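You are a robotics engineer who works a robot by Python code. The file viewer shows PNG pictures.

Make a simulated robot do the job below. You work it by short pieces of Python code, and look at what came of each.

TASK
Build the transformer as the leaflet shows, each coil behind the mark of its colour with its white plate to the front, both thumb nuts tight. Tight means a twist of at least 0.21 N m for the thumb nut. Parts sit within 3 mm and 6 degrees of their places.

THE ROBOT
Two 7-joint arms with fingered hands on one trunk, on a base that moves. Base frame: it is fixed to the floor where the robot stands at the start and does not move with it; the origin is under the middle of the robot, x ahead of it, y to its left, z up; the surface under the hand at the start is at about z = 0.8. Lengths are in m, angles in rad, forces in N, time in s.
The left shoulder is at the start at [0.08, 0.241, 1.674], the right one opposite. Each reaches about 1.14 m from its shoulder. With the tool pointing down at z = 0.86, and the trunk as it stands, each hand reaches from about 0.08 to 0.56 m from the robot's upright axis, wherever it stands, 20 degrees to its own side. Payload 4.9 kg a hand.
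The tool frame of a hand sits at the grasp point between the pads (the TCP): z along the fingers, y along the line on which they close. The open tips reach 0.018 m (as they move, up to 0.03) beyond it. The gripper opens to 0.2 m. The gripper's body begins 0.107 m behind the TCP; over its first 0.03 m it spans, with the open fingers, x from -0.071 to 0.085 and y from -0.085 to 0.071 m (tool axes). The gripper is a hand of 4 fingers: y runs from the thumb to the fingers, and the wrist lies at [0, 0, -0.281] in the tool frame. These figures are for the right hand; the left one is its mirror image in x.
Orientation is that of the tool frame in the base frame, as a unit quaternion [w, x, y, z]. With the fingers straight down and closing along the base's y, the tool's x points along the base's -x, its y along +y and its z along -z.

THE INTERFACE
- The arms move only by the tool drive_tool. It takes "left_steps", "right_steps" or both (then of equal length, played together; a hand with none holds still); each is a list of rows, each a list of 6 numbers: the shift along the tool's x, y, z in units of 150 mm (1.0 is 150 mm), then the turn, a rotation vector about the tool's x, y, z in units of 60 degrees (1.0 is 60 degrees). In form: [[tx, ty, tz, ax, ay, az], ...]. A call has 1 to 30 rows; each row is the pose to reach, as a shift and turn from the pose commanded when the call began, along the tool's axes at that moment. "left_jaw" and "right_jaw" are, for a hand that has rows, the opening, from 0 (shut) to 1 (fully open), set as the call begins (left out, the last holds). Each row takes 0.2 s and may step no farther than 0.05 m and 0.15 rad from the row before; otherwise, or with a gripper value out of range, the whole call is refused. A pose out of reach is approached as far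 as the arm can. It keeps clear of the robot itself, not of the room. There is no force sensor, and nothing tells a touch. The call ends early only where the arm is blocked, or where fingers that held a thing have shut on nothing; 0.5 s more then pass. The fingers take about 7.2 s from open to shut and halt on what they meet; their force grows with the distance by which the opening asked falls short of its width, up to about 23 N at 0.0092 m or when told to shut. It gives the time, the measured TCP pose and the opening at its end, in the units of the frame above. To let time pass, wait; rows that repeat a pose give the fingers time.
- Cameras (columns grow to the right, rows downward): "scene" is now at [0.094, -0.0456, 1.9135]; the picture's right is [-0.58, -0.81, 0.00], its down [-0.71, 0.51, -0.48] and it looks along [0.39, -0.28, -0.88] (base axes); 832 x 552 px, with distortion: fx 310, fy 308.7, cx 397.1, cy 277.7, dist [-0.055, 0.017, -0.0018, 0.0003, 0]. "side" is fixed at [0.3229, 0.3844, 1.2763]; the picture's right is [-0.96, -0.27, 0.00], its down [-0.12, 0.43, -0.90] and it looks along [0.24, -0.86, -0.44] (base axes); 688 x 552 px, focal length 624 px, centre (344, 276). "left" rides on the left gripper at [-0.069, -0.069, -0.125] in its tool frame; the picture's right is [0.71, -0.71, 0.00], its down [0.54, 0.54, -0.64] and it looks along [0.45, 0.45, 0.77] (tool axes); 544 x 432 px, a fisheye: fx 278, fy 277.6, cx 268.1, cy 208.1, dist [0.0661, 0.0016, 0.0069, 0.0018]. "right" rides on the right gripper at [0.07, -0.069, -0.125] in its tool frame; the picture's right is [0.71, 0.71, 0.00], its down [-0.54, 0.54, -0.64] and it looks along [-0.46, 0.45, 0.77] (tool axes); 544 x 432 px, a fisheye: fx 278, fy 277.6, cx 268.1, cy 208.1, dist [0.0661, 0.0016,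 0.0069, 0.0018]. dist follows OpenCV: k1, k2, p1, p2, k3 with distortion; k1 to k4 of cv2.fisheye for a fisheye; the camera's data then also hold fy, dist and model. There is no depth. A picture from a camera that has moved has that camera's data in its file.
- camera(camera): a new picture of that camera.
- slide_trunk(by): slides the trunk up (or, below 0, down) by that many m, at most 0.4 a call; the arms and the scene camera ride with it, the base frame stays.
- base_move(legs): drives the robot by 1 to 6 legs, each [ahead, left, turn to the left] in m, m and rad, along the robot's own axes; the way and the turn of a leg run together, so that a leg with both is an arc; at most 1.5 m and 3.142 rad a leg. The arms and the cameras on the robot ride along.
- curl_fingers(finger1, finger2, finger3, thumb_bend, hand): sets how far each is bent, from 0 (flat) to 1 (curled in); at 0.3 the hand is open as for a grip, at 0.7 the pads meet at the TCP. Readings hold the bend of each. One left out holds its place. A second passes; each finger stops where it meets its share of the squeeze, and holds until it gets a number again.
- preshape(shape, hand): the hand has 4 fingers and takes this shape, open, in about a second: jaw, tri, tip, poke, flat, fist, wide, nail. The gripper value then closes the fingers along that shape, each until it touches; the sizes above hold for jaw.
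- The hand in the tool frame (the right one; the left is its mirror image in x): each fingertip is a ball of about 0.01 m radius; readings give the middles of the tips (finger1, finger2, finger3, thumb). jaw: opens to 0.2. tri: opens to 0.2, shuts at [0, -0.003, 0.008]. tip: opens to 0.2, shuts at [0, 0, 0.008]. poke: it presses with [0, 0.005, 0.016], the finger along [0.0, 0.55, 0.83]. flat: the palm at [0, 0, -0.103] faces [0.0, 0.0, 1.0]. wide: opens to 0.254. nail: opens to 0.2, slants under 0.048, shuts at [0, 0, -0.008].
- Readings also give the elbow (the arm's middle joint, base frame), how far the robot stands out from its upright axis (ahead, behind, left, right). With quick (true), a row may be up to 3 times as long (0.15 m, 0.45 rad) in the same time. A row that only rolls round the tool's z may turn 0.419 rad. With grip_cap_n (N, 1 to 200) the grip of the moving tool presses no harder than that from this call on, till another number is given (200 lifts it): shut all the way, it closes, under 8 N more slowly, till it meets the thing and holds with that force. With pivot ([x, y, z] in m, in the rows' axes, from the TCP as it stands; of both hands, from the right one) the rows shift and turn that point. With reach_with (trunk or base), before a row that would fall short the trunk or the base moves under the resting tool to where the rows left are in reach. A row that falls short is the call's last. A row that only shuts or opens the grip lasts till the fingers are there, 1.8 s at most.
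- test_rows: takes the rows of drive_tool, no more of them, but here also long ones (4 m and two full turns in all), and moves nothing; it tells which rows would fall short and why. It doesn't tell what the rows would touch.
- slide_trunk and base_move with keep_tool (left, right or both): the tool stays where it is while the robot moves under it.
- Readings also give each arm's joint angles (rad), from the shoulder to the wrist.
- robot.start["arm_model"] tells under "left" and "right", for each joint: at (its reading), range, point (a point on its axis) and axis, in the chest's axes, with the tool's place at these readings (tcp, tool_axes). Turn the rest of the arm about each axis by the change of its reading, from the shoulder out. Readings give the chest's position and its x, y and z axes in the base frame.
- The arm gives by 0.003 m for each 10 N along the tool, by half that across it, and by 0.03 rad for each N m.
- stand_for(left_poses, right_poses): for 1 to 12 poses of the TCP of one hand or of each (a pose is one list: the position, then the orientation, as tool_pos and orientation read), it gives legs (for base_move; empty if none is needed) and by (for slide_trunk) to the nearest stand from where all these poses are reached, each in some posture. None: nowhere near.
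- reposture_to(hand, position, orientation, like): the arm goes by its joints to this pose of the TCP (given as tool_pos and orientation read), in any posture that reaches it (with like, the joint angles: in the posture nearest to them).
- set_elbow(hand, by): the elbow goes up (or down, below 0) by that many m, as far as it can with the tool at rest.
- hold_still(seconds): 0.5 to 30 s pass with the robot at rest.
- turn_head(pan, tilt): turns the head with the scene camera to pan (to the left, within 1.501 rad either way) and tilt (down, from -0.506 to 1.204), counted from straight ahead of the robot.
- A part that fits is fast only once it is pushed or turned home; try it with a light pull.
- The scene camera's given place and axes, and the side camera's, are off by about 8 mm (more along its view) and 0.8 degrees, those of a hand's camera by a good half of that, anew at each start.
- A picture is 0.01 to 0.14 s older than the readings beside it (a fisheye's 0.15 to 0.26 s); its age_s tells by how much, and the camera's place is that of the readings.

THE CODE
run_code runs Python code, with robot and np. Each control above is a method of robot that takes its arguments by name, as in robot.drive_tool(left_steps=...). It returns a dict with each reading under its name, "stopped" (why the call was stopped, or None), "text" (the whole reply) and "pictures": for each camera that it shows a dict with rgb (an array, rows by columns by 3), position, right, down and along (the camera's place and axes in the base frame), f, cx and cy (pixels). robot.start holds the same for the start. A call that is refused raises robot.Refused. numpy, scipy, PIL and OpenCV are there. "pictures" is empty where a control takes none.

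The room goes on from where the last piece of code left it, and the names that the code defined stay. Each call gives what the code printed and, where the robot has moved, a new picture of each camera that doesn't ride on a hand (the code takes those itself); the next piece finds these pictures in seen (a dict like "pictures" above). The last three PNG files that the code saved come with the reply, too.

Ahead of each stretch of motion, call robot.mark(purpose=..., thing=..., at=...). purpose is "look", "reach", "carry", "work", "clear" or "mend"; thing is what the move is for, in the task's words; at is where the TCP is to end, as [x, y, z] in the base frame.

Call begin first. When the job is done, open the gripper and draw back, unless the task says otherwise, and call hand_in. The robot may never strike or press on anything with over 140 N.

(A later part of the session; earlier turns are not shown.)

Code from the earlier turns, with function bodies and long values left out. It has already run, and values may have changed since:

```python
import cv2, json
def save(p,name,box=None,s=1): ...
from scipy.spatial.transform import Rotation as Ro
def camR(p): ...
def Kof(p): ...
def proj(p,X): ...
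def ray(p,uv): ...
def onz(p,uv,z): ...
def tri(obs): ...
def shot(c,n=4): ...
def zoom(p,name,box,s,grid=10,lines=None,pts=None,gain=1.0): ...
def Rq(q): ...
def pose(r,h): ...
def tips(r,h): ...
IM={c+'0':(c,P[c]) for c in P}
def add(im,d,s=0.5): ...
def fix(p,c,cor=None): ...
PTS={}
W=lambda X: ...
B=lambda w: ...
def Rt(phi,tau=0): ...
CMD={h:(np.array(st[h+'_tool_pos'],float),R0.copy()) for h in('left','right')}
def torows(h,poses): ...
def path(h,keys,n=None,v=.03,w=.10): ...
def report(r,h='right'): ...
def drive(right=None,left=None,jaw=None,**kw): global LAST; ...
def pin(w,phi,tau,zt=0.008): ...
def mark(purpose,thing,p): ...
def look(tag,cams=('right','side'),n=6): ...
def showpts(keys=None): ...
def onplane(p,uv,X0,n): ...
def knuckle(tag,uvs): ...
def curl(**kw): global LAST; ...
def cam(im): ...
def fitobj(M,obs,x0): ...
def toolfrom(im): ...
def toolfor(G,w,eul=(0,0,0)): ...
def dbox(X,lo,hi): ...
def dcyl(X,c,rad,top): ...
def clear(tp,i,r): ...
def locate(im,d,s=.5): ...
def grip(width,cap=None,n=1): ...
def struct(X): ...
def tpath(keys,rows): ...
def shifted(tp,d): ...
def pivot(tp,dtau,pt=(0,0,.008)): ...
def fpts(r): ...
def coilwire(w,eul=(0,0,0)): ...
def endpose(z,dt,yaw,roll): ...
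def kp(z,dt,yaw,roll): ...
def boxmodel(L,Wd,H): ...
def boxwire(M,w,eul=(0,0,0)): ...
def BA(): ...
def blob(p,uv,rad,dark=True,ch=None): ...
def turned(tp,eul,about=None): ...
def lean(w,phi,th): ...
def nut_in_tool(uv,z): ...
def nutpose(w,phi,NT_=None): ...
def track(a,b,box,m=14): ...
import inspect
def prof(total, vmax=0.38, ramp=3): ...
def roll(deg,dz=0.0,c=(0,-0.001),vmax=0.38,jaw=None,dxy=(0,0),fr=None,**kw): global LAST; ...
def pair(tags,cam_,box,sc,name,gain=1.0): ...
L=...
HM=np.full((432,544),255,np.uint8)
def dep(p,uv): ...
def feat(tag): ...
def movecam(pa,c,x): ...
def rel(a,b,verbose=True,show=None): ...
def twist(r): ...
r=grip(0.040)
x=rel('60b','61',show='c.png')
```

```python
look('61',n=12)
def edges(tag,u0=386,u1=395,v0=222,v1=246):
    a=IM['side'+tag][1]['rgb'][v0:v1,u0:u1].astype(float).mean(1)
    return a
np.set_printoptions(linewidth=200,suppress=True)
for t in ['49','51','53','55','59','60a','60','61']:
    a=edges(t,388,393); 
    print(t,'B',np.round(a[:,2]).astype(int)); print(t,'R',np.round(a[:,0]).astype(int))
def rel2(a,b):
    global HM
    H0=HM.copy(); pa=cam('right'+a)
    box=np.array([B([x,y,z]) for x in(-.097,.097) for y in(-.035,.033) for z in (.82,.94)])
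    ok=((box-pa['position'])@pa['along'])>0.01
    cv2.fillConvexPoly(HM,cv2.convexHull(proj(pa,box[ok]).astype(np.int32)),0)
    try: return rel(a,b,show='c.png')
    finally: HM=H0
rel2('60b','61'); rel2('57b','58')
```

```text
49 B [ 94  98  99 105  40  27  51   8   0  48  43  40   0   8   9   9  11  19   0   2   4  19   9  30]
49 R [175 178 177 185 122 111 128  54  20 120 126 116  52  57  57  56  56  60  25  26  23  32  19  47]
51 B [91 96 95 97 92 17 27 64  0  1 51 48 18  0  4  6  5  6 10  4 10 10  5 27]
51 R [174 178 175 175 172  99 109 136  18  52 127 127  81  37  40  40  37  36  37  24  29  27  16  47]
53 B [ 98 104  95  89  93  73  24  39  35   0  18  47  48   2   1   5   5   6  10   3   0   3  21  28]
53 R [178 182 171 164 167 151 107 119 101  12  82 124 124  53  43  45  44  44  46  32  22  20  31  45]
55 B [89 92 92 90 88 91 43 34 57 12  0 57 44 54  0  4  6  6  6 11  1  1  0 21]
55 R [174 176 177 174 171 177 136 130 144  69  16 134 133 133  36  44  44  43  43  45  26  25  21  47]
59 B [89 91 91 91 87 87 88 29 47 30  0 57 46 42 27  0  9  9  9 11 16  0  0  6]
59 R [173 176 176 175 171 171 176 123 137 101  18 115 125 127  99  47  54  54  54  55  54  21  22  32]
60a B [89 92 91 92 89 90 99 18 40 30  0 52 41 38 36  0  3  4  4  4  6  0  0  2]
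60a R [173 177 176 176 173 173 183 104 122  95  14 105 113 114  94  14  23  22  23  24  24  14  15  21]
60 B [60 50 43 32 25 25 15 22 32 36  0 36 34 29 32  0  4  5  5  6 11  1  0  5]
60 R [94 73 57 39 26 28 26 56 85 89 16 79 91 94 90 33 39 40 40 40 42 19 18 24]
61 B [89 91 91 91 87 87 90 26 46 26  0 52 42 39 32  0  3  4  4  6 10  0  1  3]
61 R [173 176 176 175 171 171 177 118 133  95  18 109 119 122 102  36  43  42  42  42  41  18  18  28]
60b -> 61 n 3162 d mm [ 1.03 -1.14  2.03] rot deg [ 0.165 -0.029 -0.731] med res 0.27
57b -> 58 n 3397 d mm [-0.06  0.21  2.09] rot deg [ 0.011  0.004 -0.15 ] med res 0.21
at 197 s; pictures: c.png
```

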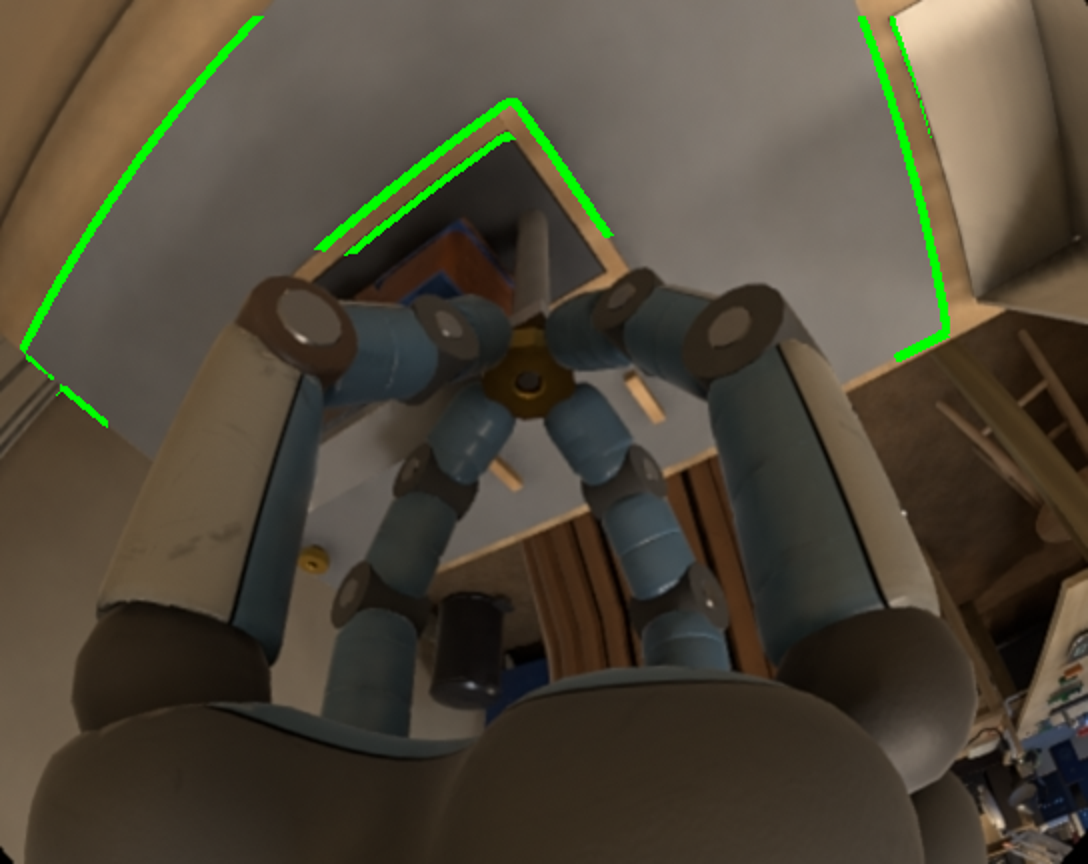

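```python
mark('work','thumb nut',CMD['right'])
r=grip(0.016)
h,s=look('62a'); rel2('61','62a'); print('tip twist',twist(r))
r=roll(14,0.0,fr=np.r_[prof(np.radians(14),0.06),1,1])
h,s=look('62'); print('tip twist',twist(r)); rel2('62a','62')
pair(['62a','62'],'right',(230,150,300,220),10,'b.png',2.0)
pair(['62a','62'],'side',(365,205,415,265),14,'a.png',1.6)
print(track('side47','side62',(280,340,400,405)),track('side47','side62',(310,290,345,305)),track('side47','side62',(320,278,330,288),m=4))
```

```text
stopped None t 198.4 | W [0.0798 0.0003 0.9563] err mm [-0.5007  0.8956  0.14  ] rot err deg [0.077  0.0849 0.0397]
  width 0.0282 bend [0.67, 0.67, 0.66, 0.64] tips [[0.0197, 0.0002, 0.0058], [-0.0003, 0.0197, 0.0063], [-0.0196, -0.0003, 0.0068], [0.0002, -0.0214, 0.0068]] q [0.183, -0.098, 0.175, 1.801, 0.023, -1.7, 0.093] elbow [ 0.0454 -0.4199  1.2255]
61 -> 62a n 3146 d mm [ 0.97 -0.49 -2.06] rot deg [-0.029 -0.008 -0.01 ] med res 0.21
tip twist -0.25
9 rows
stopped None t 200.5 | W [0.0803 0.     0.9561] err mm [-0.2409  0.6893 -0.06  ] rot err deg [-0.0748  0.0867  0.646 ]
  width 0.028 bend [0.67, 0.67, 0.67, 0.64] tips [[0.0221, -0.0025, 0.006], [0.0032, 0.0202, 0.0064], [-0.0189, 0.0018, 0.0061], [0.0002, -0.0214, 0.0068]] q [0.195, -0.096, 0.162, 1.799, 0.016, -1.703, 0.326] elbow [ 0.0441 -0.4187  1.2239]
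  allow [2.618, -3.316]
tip twist 1.825
62a -> 62 n 3145 d mm [ 0.57  0.56 -0.14] rot deg [ -0.444  -0.102 -13.413] med res 0.5
(0.0, 0.0, 0.99) (-1.0, -0.25, 0.94) (-0.375, 0.125, 0.93)
at 201 s; pictures: scene, side, c.png, b.png, a.png
```

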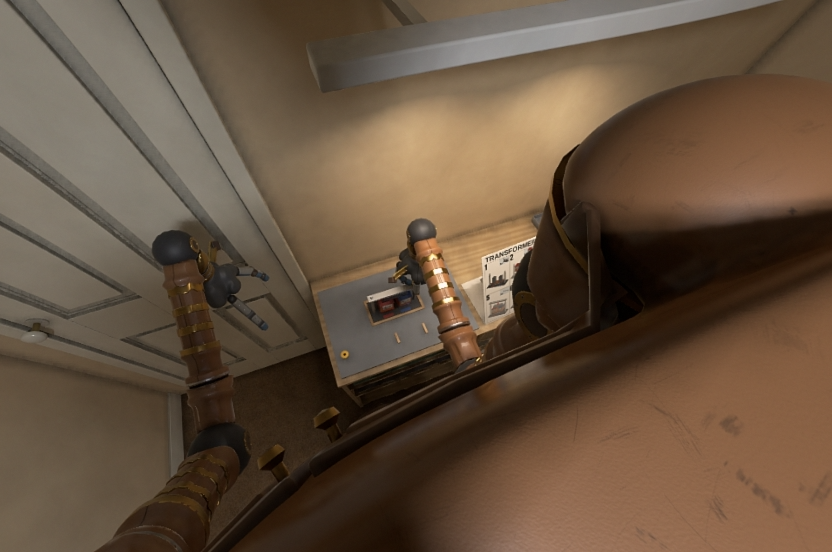

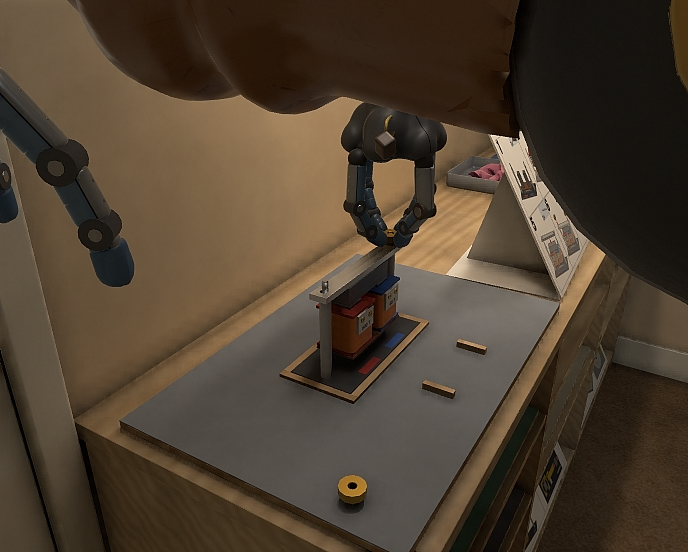

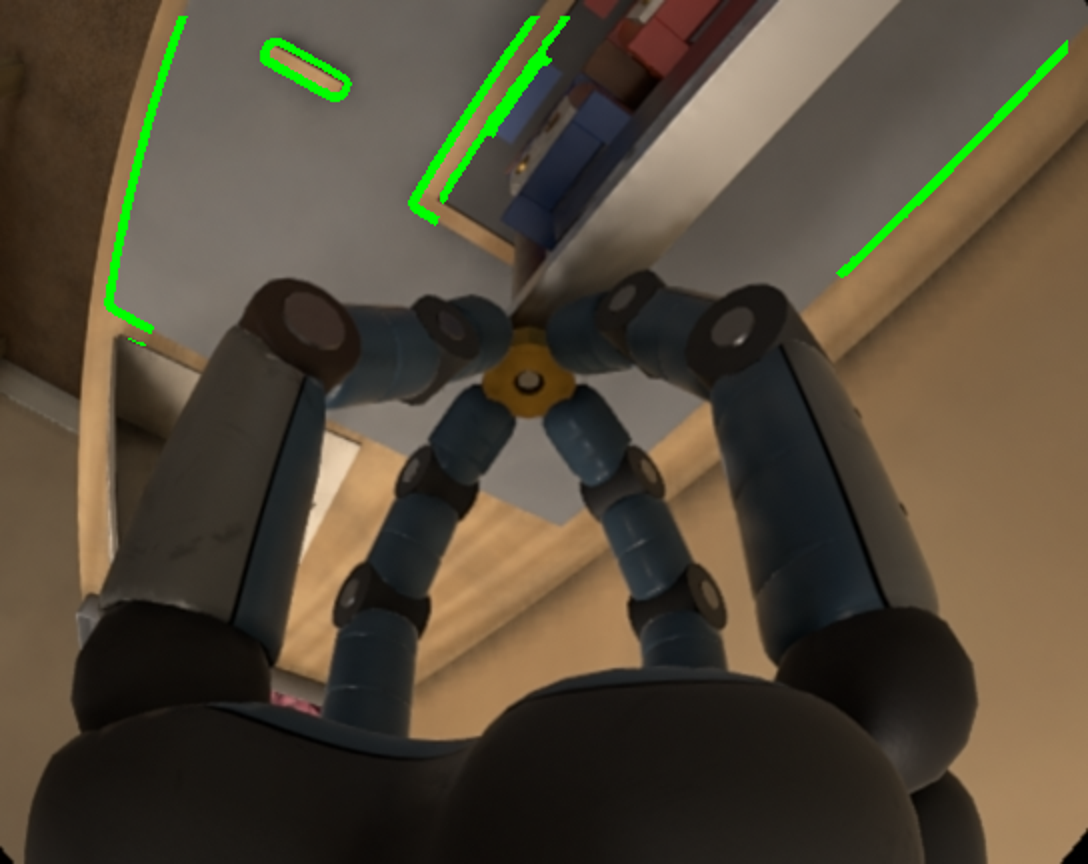

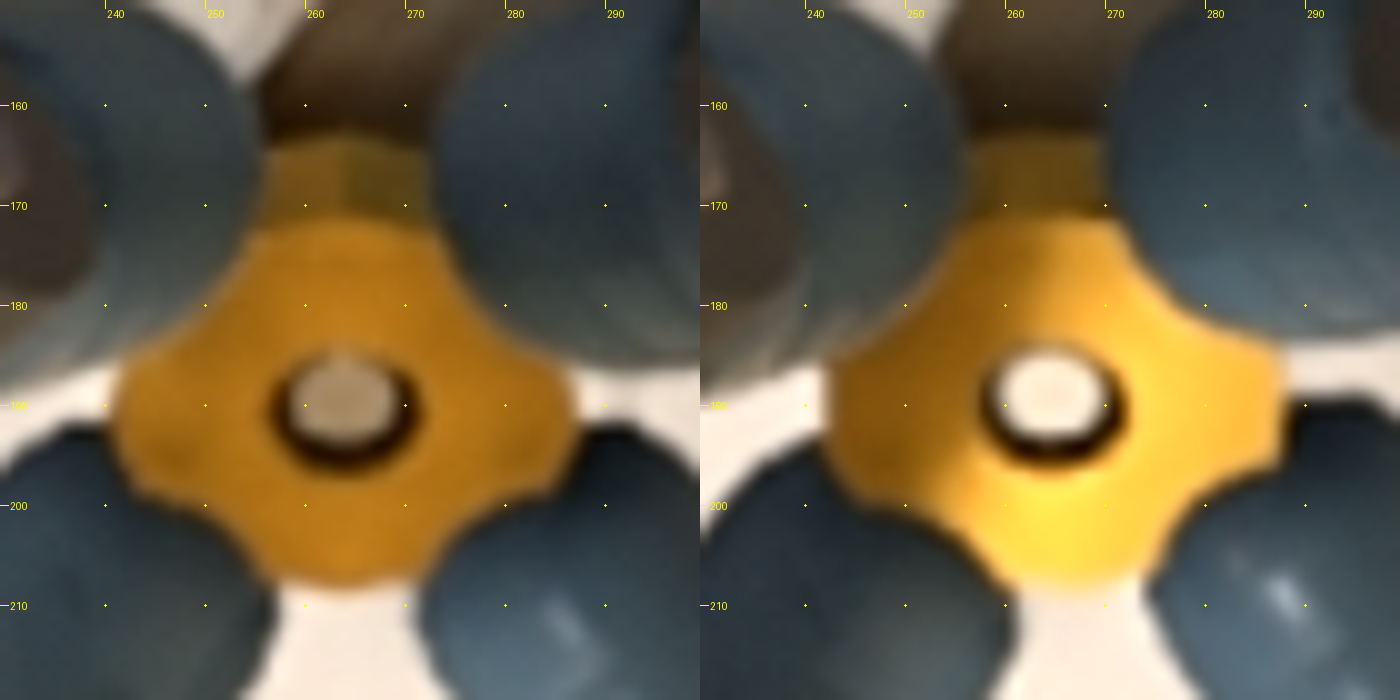

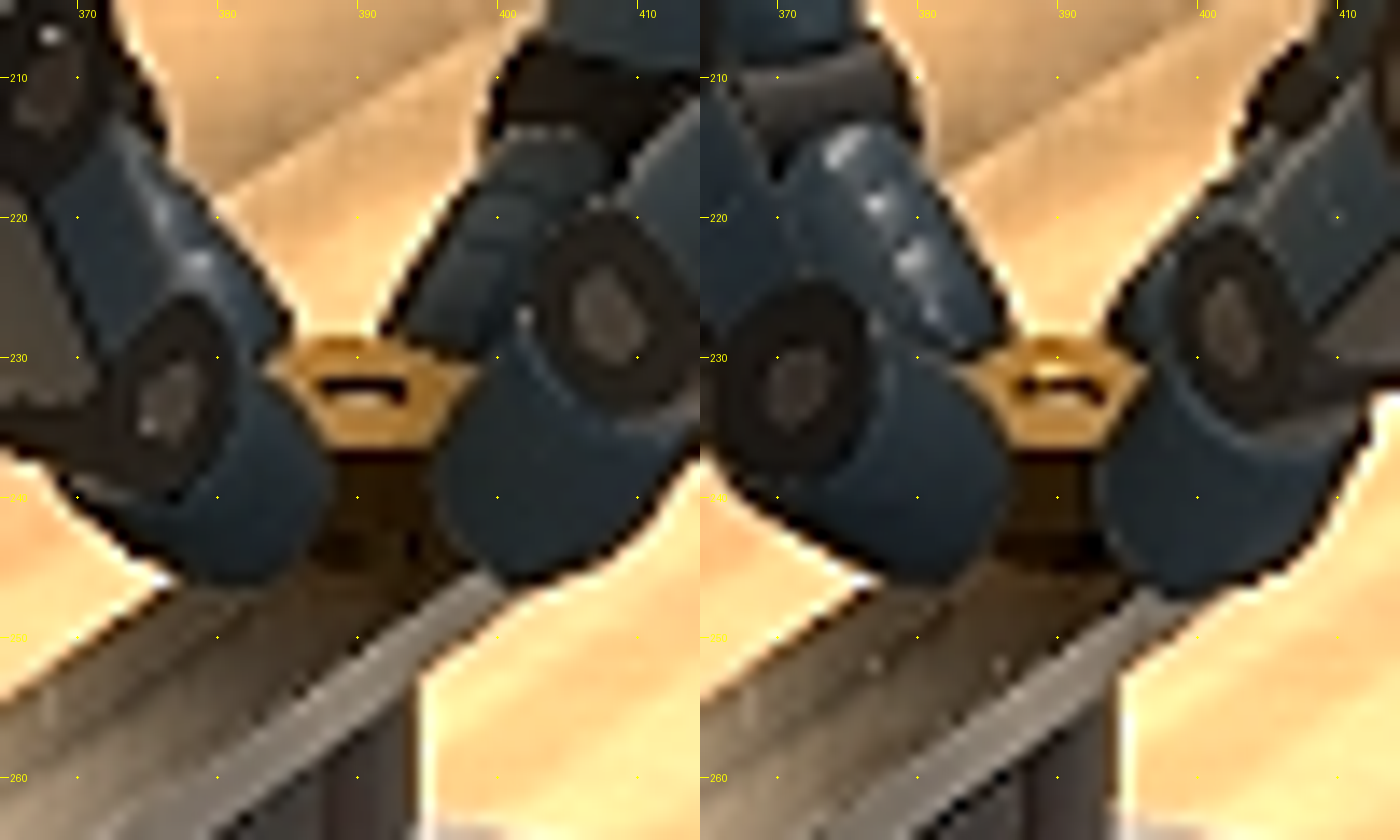

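```python
mark('clear','thumb nut',shifted(CMD['right'],[0,0,.04]))
r=grip(0.044)
h,s=look('63'); x=rel2('62','63'); print('torque est',-x[5]/.03)
pair(['61','63'],'side',(365,205,415,265),14,'a.png',1.6)
print(track('side47','side63',(280,340,400,405)),track('side47','side63',(310,290,345,305)),track('side47','side63',(320,278,330,288),m=4))
zoom(s,'b.png',(325,465,380,520),16,grid=10,gain=1.4,pts=[PTS['nutA']])
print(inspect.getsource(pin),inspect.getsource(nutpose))
keys=[pin([0.076,-0.003,0.985],-22,0),pin([-0.07,-0.075,1.0],18,0),pin([-0.205,-0.122,0.945],60,0),pin([-0.2342,-0.1268,0.862],70,0)]
P=tpath(keys,[4,10,16,22])
t=robot.test_rows(right_steps=torows('right',P)); print(t['text'])
print(np.round([W(p[0]) for p in P],3))
```

```text
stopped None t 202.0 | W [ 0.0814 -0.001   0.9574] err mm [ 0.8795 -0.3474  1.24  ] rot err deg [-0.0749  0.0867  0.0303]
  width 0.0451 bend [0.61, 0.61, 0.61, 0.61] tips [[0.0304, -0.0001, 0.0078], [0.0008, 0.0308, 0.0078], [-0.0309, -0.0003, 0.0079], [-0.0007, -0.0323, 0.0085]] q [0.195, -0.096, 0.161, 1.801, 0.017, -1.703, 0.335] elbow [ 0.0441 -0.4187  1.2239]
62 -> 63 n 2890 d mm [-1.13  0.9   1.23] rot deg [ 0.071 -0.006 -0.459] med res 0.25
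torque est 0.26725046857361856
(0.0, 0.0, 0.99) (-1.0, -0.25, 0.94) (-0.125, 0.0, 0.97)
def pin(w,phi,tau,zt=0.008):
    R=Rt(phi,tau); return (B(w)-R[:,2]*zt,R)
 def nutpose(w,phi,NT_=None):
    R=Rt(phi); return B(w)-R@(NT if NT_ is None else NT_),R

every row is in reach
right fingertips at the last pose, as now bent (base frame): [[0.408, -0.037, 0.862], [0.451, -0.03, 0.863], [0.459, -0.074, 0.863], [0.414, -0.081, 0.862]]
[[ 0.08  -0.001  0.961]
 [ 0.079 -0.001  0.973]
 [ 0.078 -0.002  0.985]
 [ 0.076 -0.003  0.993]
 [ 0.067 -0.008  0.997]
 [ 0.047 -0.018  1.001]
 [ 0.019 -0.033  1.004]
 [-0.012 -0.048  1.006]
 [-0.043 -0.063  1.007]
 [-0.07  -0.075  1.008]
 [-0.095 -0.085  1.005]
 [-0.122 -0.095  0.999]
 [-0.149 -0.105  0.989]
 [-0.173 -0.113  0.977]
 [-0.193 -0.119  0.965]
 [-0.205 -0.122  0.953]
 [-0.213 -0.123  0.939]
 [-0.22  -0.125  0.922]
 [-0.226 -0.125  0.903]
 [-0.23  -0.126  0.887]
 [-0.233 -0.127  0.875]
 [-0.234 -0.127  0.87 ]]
at 202 s; pictures: scene, side, c.png, a.png, b.png
```

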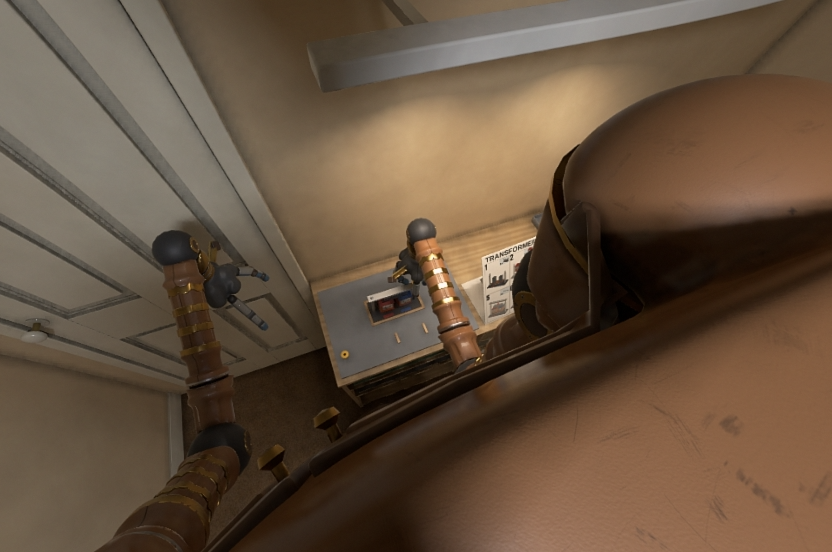

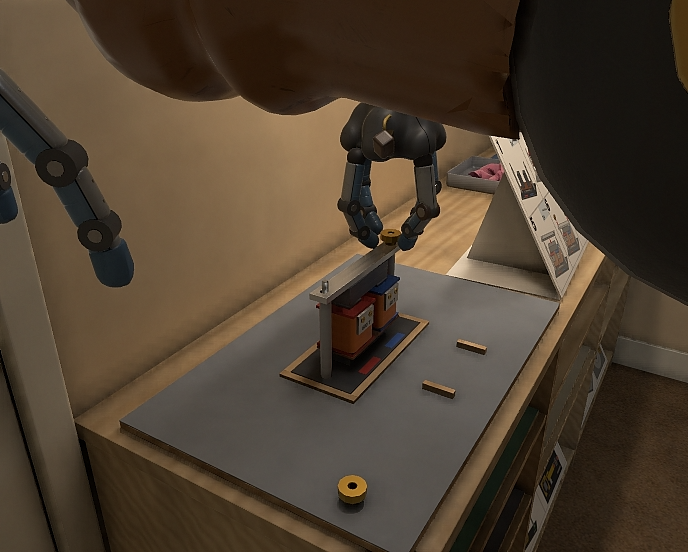

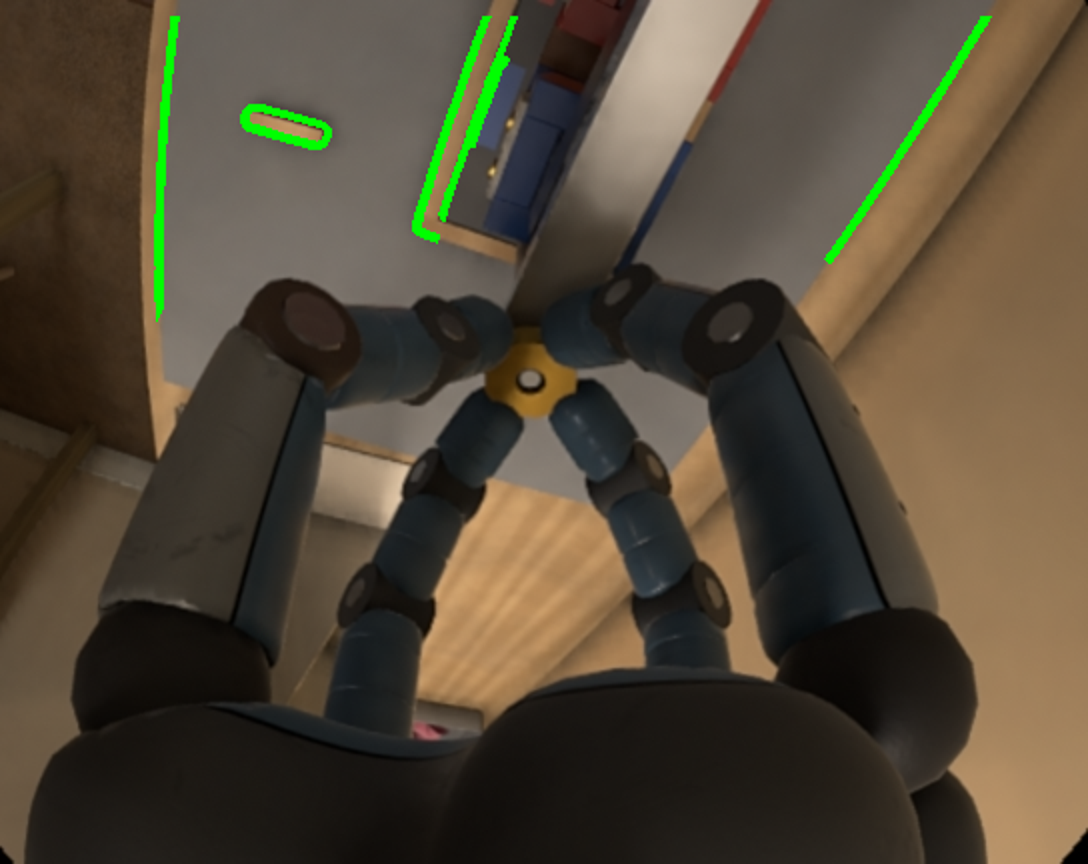

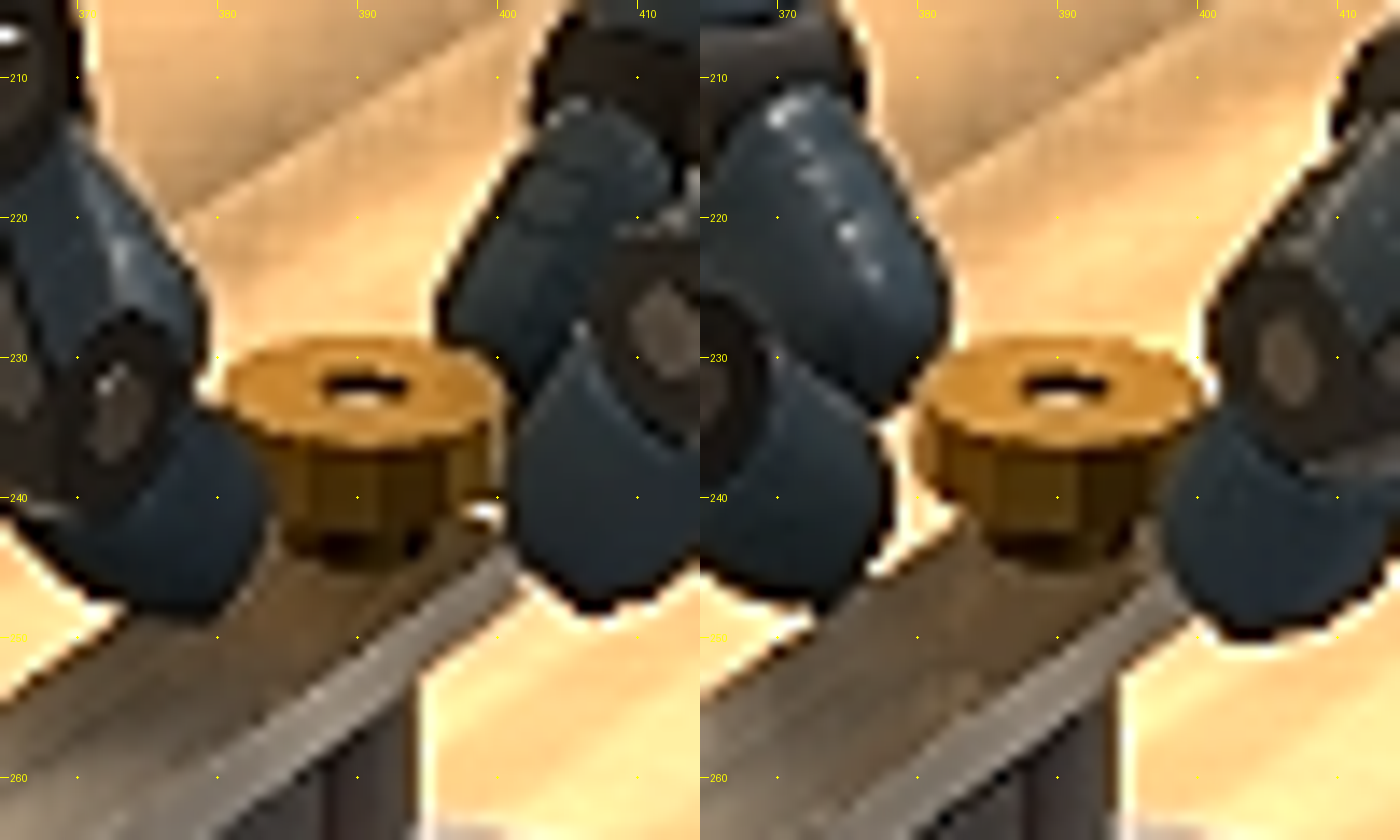

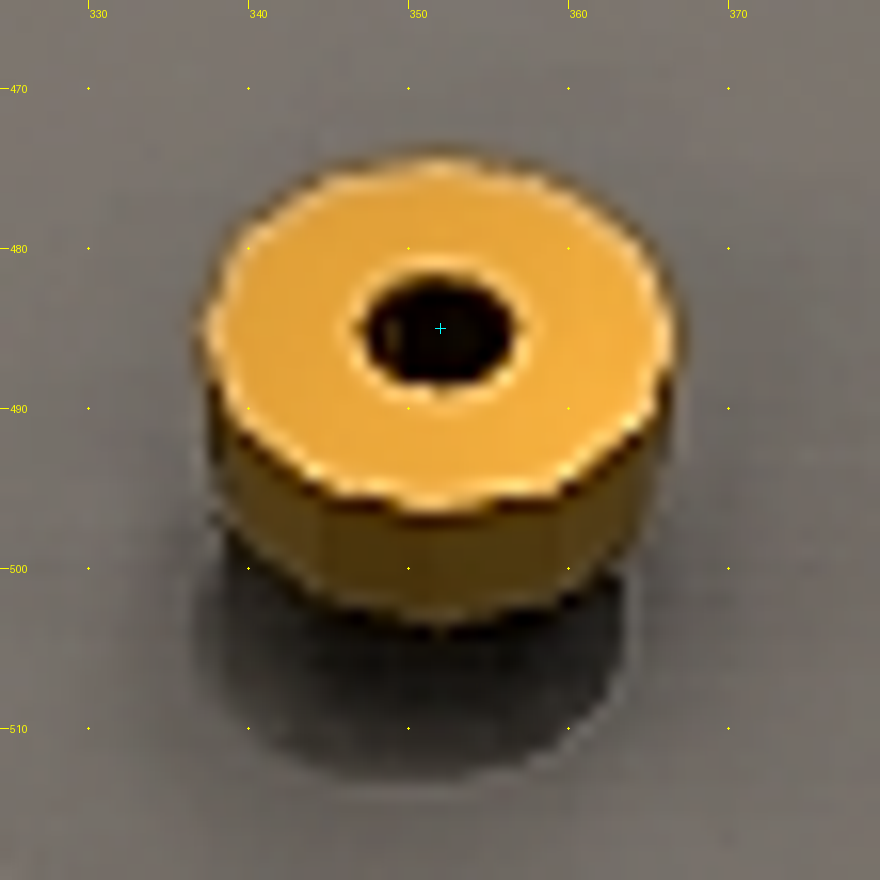

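```python
V=[W(x)-W(PTS['nutA']) for x in onz(s,[(351.7,496.5),(337.0,485.0),(367.0,485.3),(352,474.2),(359.5,495.3),(344.5,495)],0.8282)]
az=np.degrees([np.arctan2(v[1],v[0]) for v in V]); print(az%30)
phiA=60+(np.mean(az%30)+15)%30; print(phiA)
keys=[pin([0.078,-0.002,0.985],-22,0),pin([-0.07,-0.075,1.0],20,0),pin([-0.205,-0.122,0.945],58,0),pin([-0.2342,-0.1268,0.855],phiA,0)]
P=tpath(keys,[4,10,16,23])
mark('reach','thumb nut',pin([-0.2342,-0.1268,0.8238],phiA,0))
r=drive(P)
h,s=look('64')
zoom(h,'a.png',(130,60,400,330),3.5,grid=20,pts=[PTS['nutA']],gain=1.4)
zoom(s,'b.png',(280,390,430,530),7,grid=10,gain=1.4,pts=[PTS['nutA']]+[pose(r,'right')[0]+pose(r,'right')[1]@np.array(t) for t in r['right_fingertips']])
```

```text
[29.0015  1.1644 29.5022  0.555  28.6959  1.2283]
60.02452604854272
Traceback (most recent call last):
  File "code88", line 8, in <module>
    r=drive(P)
  File "code8", line 30, in drive
    r=robot.drive_tool(**a,**kw); LAST=r
Refused: row 8 steps farther than a row can; nothing moved
at 202 s; pictures: scene, side
```

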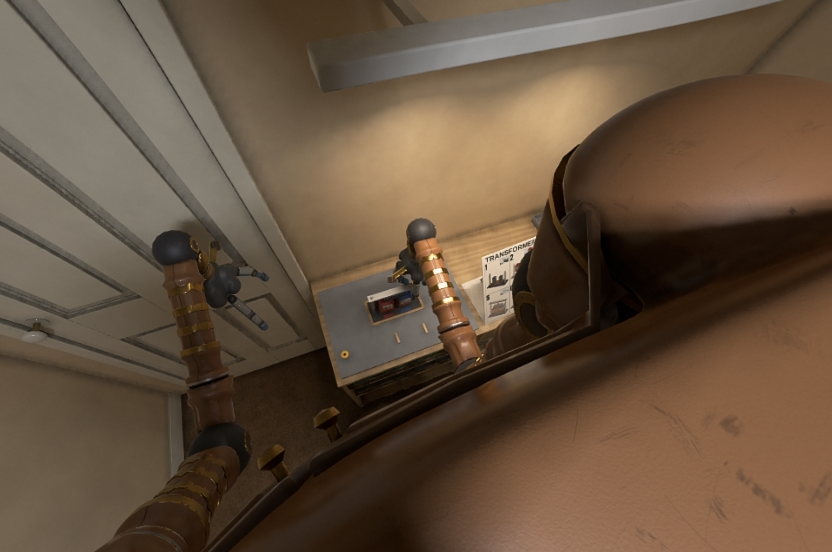

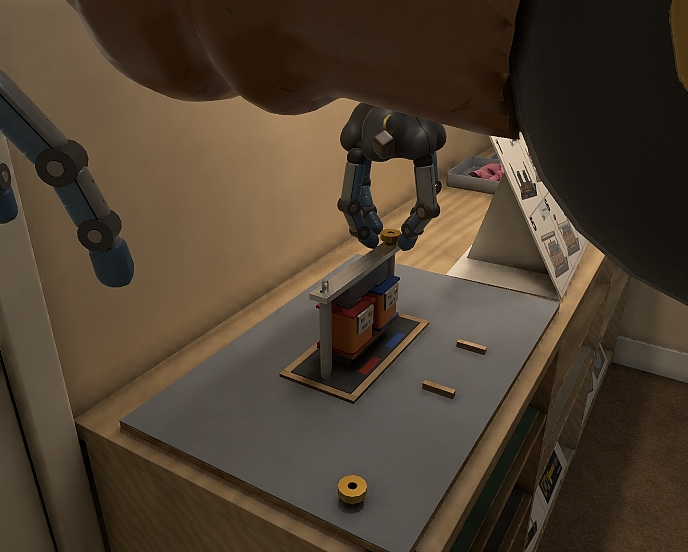

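```python
phiA=75
keys=[pin([0.078,-0.002,0.985],-14,0),pin([-0.07,-0.075,1.0],27,0),pin([-0.205,-0.122,0.945],62,0),pin([-0.2342,-0.1268,0.855],phiA,0)]
P=tpath(keys,[4,11,17,24])
def steps(P):
    Q=[CMD['right']]+P; return max(np.linalg.norm(a[0]-b[0]) for a,b in zip(Q,Q[1:])),max(Ro.from_matrix(a[1].T@b[1]).magnitude() for a,b in zip(Q,Q[1:]))
print(steps(P))
mark('reach','thumb nut',pin([-0.2342,-0.1268,0.8238],phiA,0))
r=drive(P)
h,s=look('64')
zoom(h,'a.png',(130,60,400,330),3.5,grid=20,pts=[PTS['nutA']],gain=1.4)
zoom(s,'b.png',(280,390,430,530),7,grid=10,gain=1.4,pts=[PTS['nutA']]+[pose(r,'right')[0]+pose(r,'right')[1]@np.array(t) for t in r['right_fingertips']])
```

```text
(np.float64(0.030905365974866893), 0.11773245199654599)
stopped None t 207.2 | W [-0.2359 -0.1254  0.8651] err mm [-1.7007  1.3661  2.1   ] rot err deg [-0.114  -0.1152 -0.2361]
  width 0.0454 bend [0.61, 0.61, 0.61, 0.61] tips [[0.0315, -0.0002, 0.0076], [-0.0001, 0.0323, 0.008], [-0.0309, -0.0003, 0.0079], [-0.0007, -0.0323, 0.0085]] q [-0.201, -0.122, -0.251, 1.599, -0.03, -1.48, -0.579] elbow [ 0.038  -0.4304  1.2264]
at 207 s; pictures: scene, side, a.png, b.png
```

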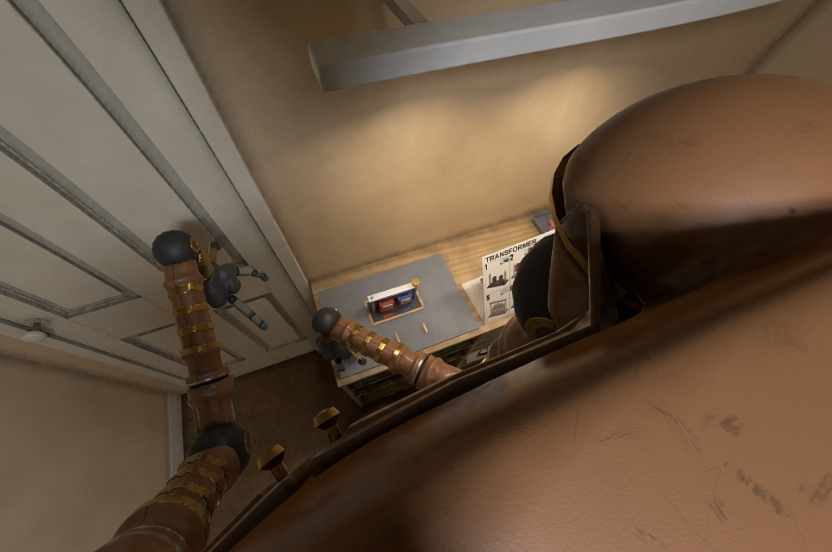

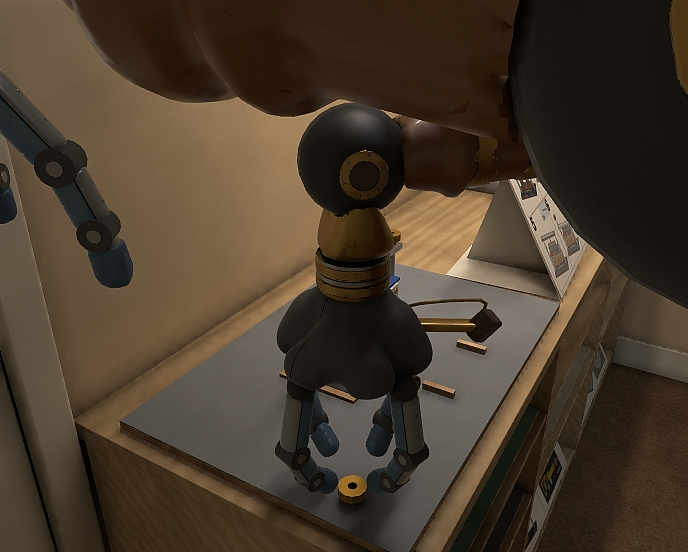

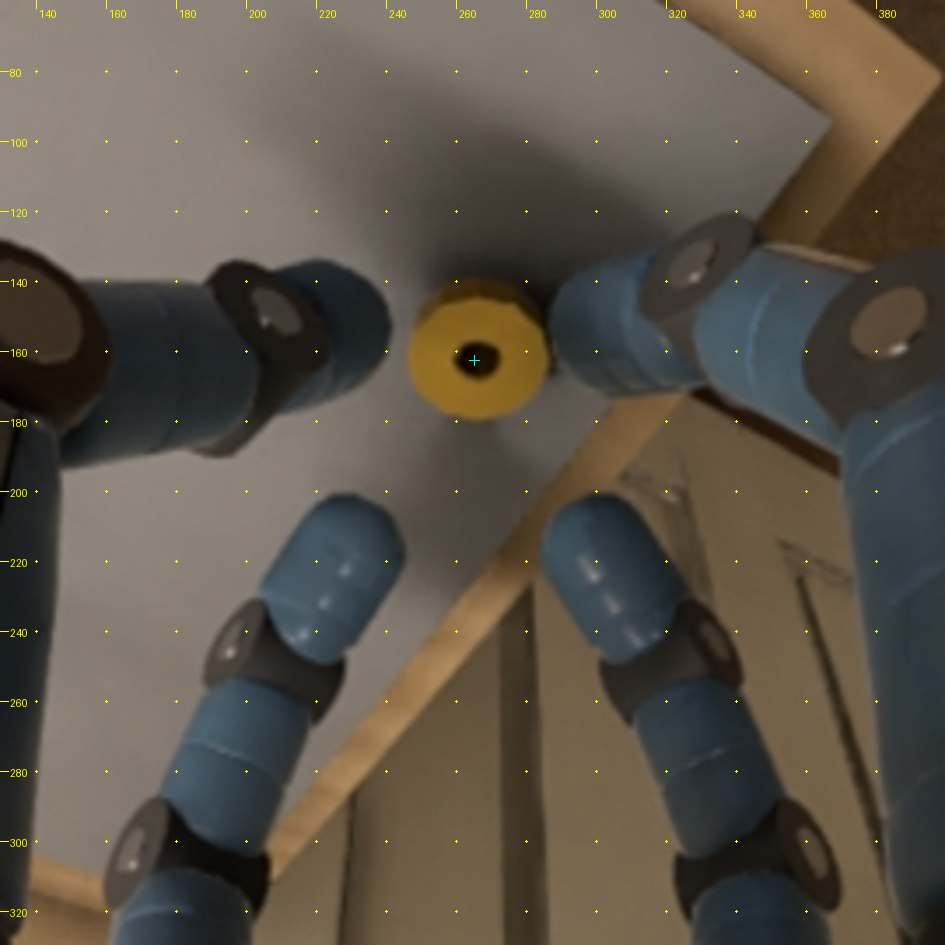

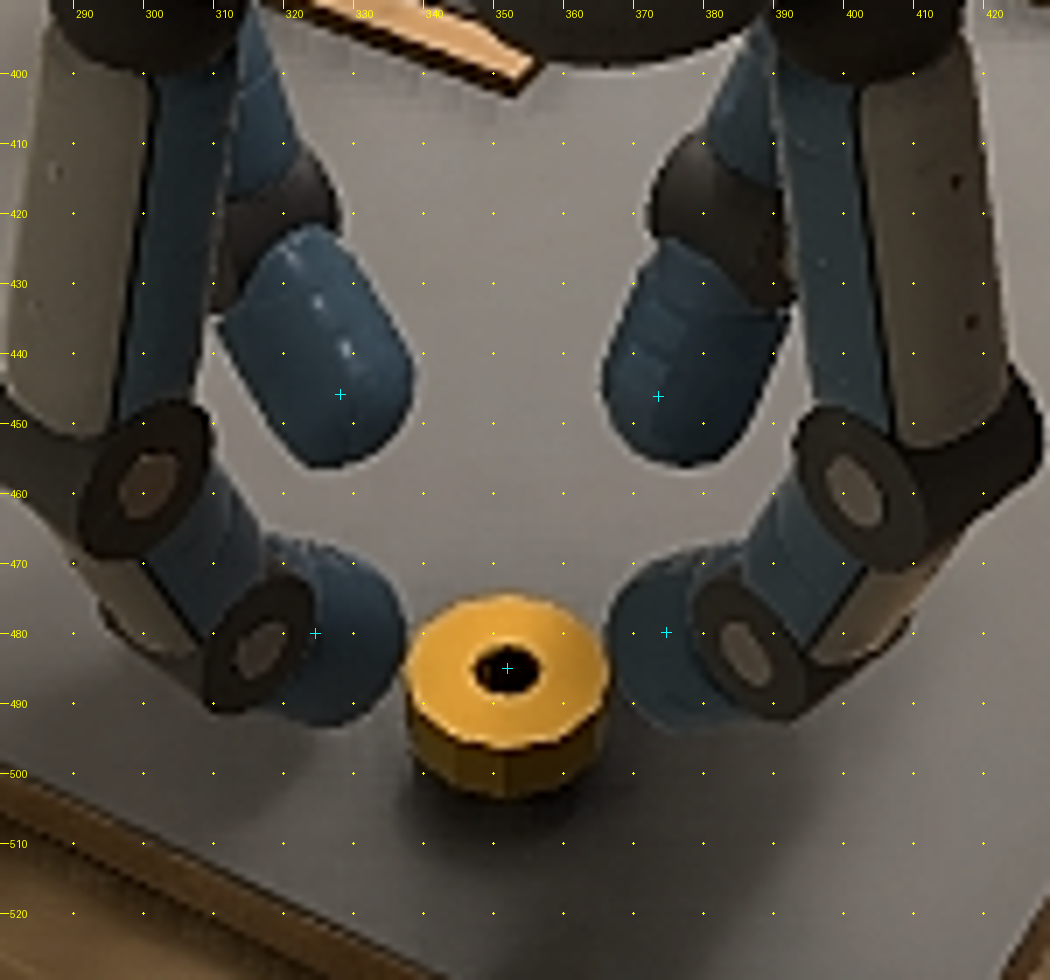

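```python
g=pin([-0.2335,-0.1273,0.8232],phiA,0)
mark('reach','thumb nut',g)
r=drive(path('right',[g],n=6),jaw=0.038/.2)
h,s=look('65a')
r=grip(0.025,cap=10)
h,s=look('65')
pair(['65a','65'],'right',(230,150,300,220),10,'a.png',2.0)
pair(['65a','65'],'side',(310,440,395,530),8,'b.png',1.4)
```

```text
stopped None t 208.6 | W [-0.2332 -0.126   0.832 ] err mm [0.2607 1.2601 0.8   ] rot err deg [-0.1146 -0.0006 -0.2361]
  width 0.038 bend [0.63, 0.63, 0.63, 0.63] tips [[0.0277, 0.0006, 0.008], [0.0005, 0.0287, 0.0075], [-0.0276, -0.0001, 0.0077], [0.0003, -0.028, 0.008]] q [-0.201, -0.106, -0.251, 1.506, -0.026, -1.401, -0.576] elbow [ 0.0334 -0.4285  1.2257]
stopped None t 209.7 | W [-0.2331 -0.1263  0.8319] err mm [0.4378 0.9981 0.7   ] rot err deg [-0.1146 -0.0006 -0.2361]
  width 0.0277 bend [0.66, 0.66, 0.66, 0.65] tips [[0.021, -0.0011, 0.0063], [0.0002, 0.0221, 0.0062], [-0.0209, 0.0006, 0.0066], [0.0002, -0.0195, 0.0069]] q [-0.201, -0.106, -0.251, 1.506, -0.026, -1.401, -0.576] elbow [ 0.0334 -0.4285  1.2257]
at 210 s; pictures: scene, side, a.png, b.png
```

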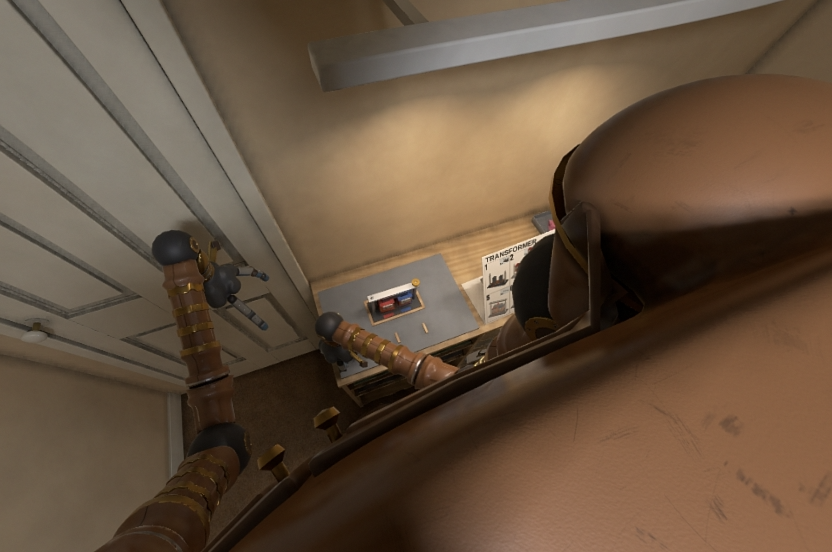

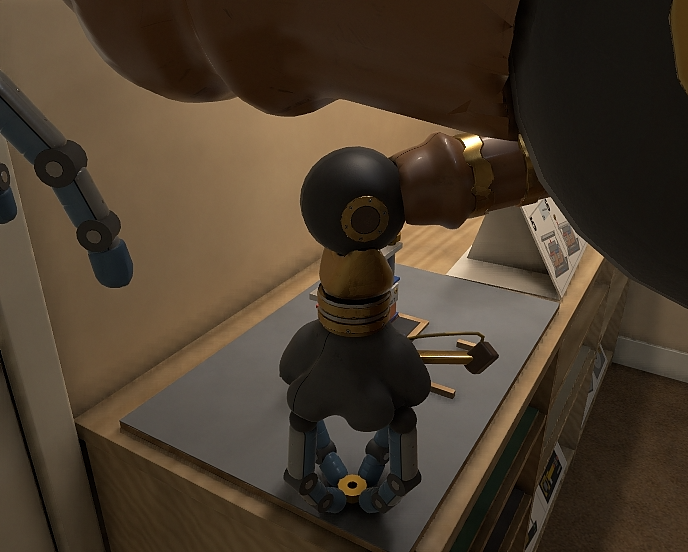

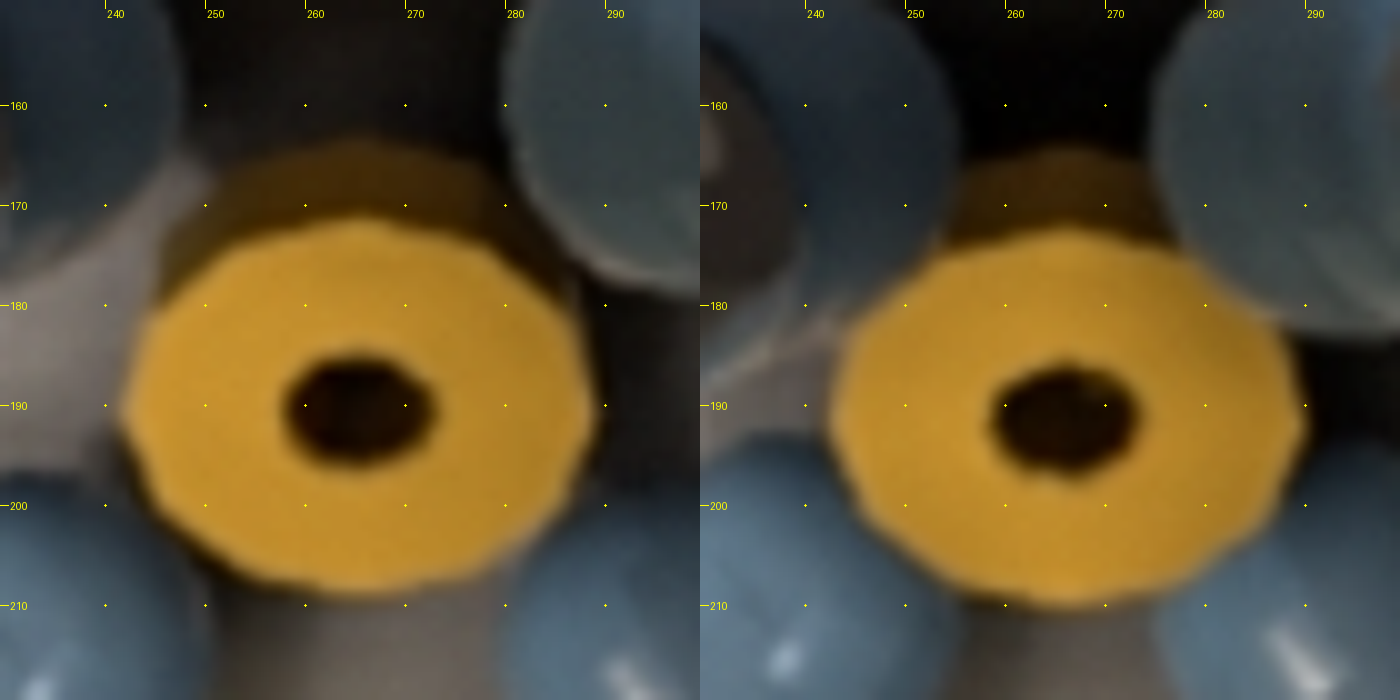

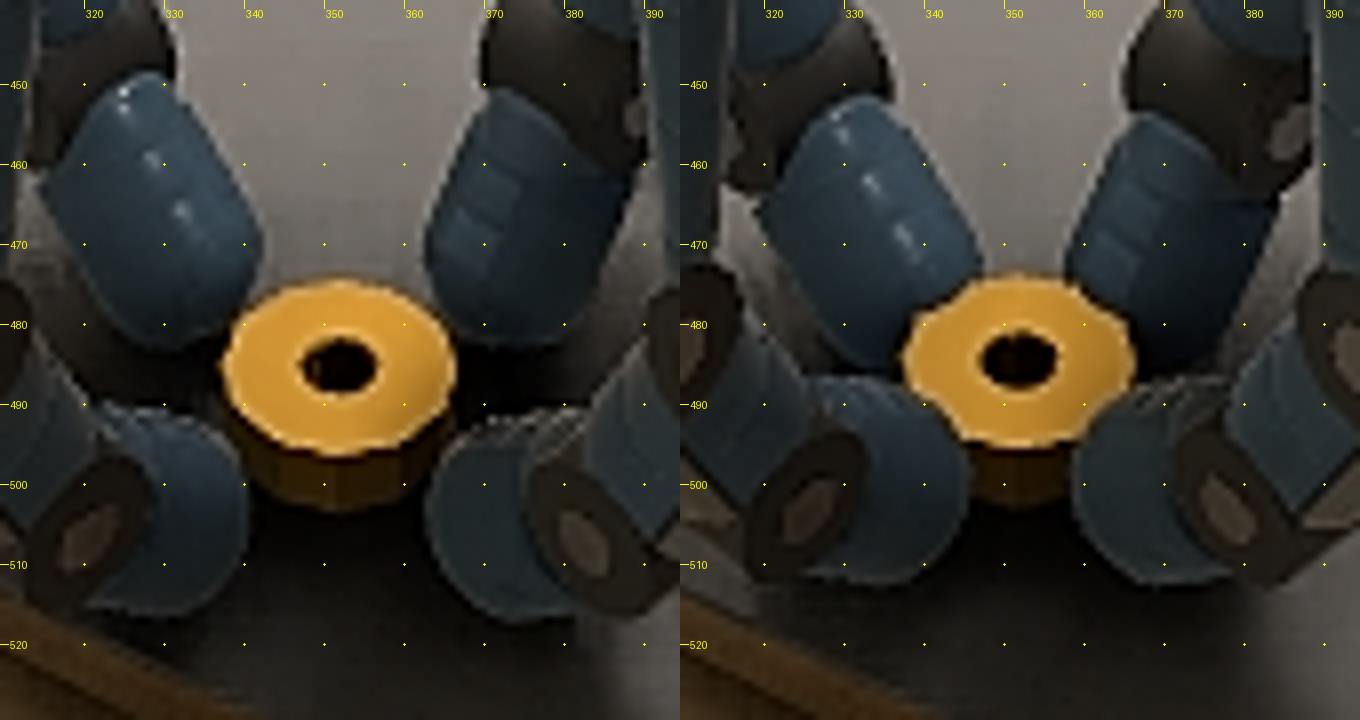

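```python
c=nut_in_tool((266.0,191.5),0.003); print(c)
NTA=np.array([c[0],c[1],0.0196])
hov=nutpose([-0.0832,-0.0014,0.9555],170,NTA)
keys=[pin([-0.232,-0.126,0.865],83,0),pin([-0.195,-0.095,0.962],118,0),pin([-0.105,-0.019,0.992],160,0),hov]
P=tpath(keys,[4,10,17,23])+[hov]; print(steps(P))
print(robot.test_rows(right_steps=torows('right',P))['text'])
mark('carry','thumb nut',shifted(hov,[0,0,-.0145]))
r=drive(P)
h,s=look('66')
zoom(h,'a.png',(210,90,330,230),7,grid=10,pts=[PTS['pL'],PTS['sL']],gain=2)
zoom(s,'b.png',(290,235,360,310),14,grid=10,gain=1.4,pts=[PTS['pL']])
zoom(h,'c.png',(0,0,544,432),2.2,grid=50,lines=L,gain=1.4)
```

```text
[ 0.0007 -0.0001  0.003 ]
(np.float64(0.021216553016420513), 0.12432102365749216)
every row is in reach
right fingertips at the last pose, as now bent (base frame): [[0.504, -0.253, 0.969], [0.493, -0.224, 0.969], [0.522, -0.215, 0.969], [0.531, -0.242, 0.969]]
stopped None t 215.0 | W [-0.0847 -0.0014  0.9752] err mm [-0.8569  0.0409  0.1   ] rot err deg [ 0.2389  0.0929 -0.2154]
  width 0.0276 bend [0.66, 0.66, 0.66, 0.65] tips [[0.0216, -0.0012, 0.0067], [0.0002, 0.0221, 0.0062], [-0.022, 0.0, 0.0066], [-0.0004, -0.0215, 0.008]] q [-0.136, -0.059, 0.112, 1.812, 0.005, -1.749, -2.667] elbow [ 0.0376 -0.3979  1.2244]
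at 215 s; pictures: scene, side, a.png, b.png, c.png
```

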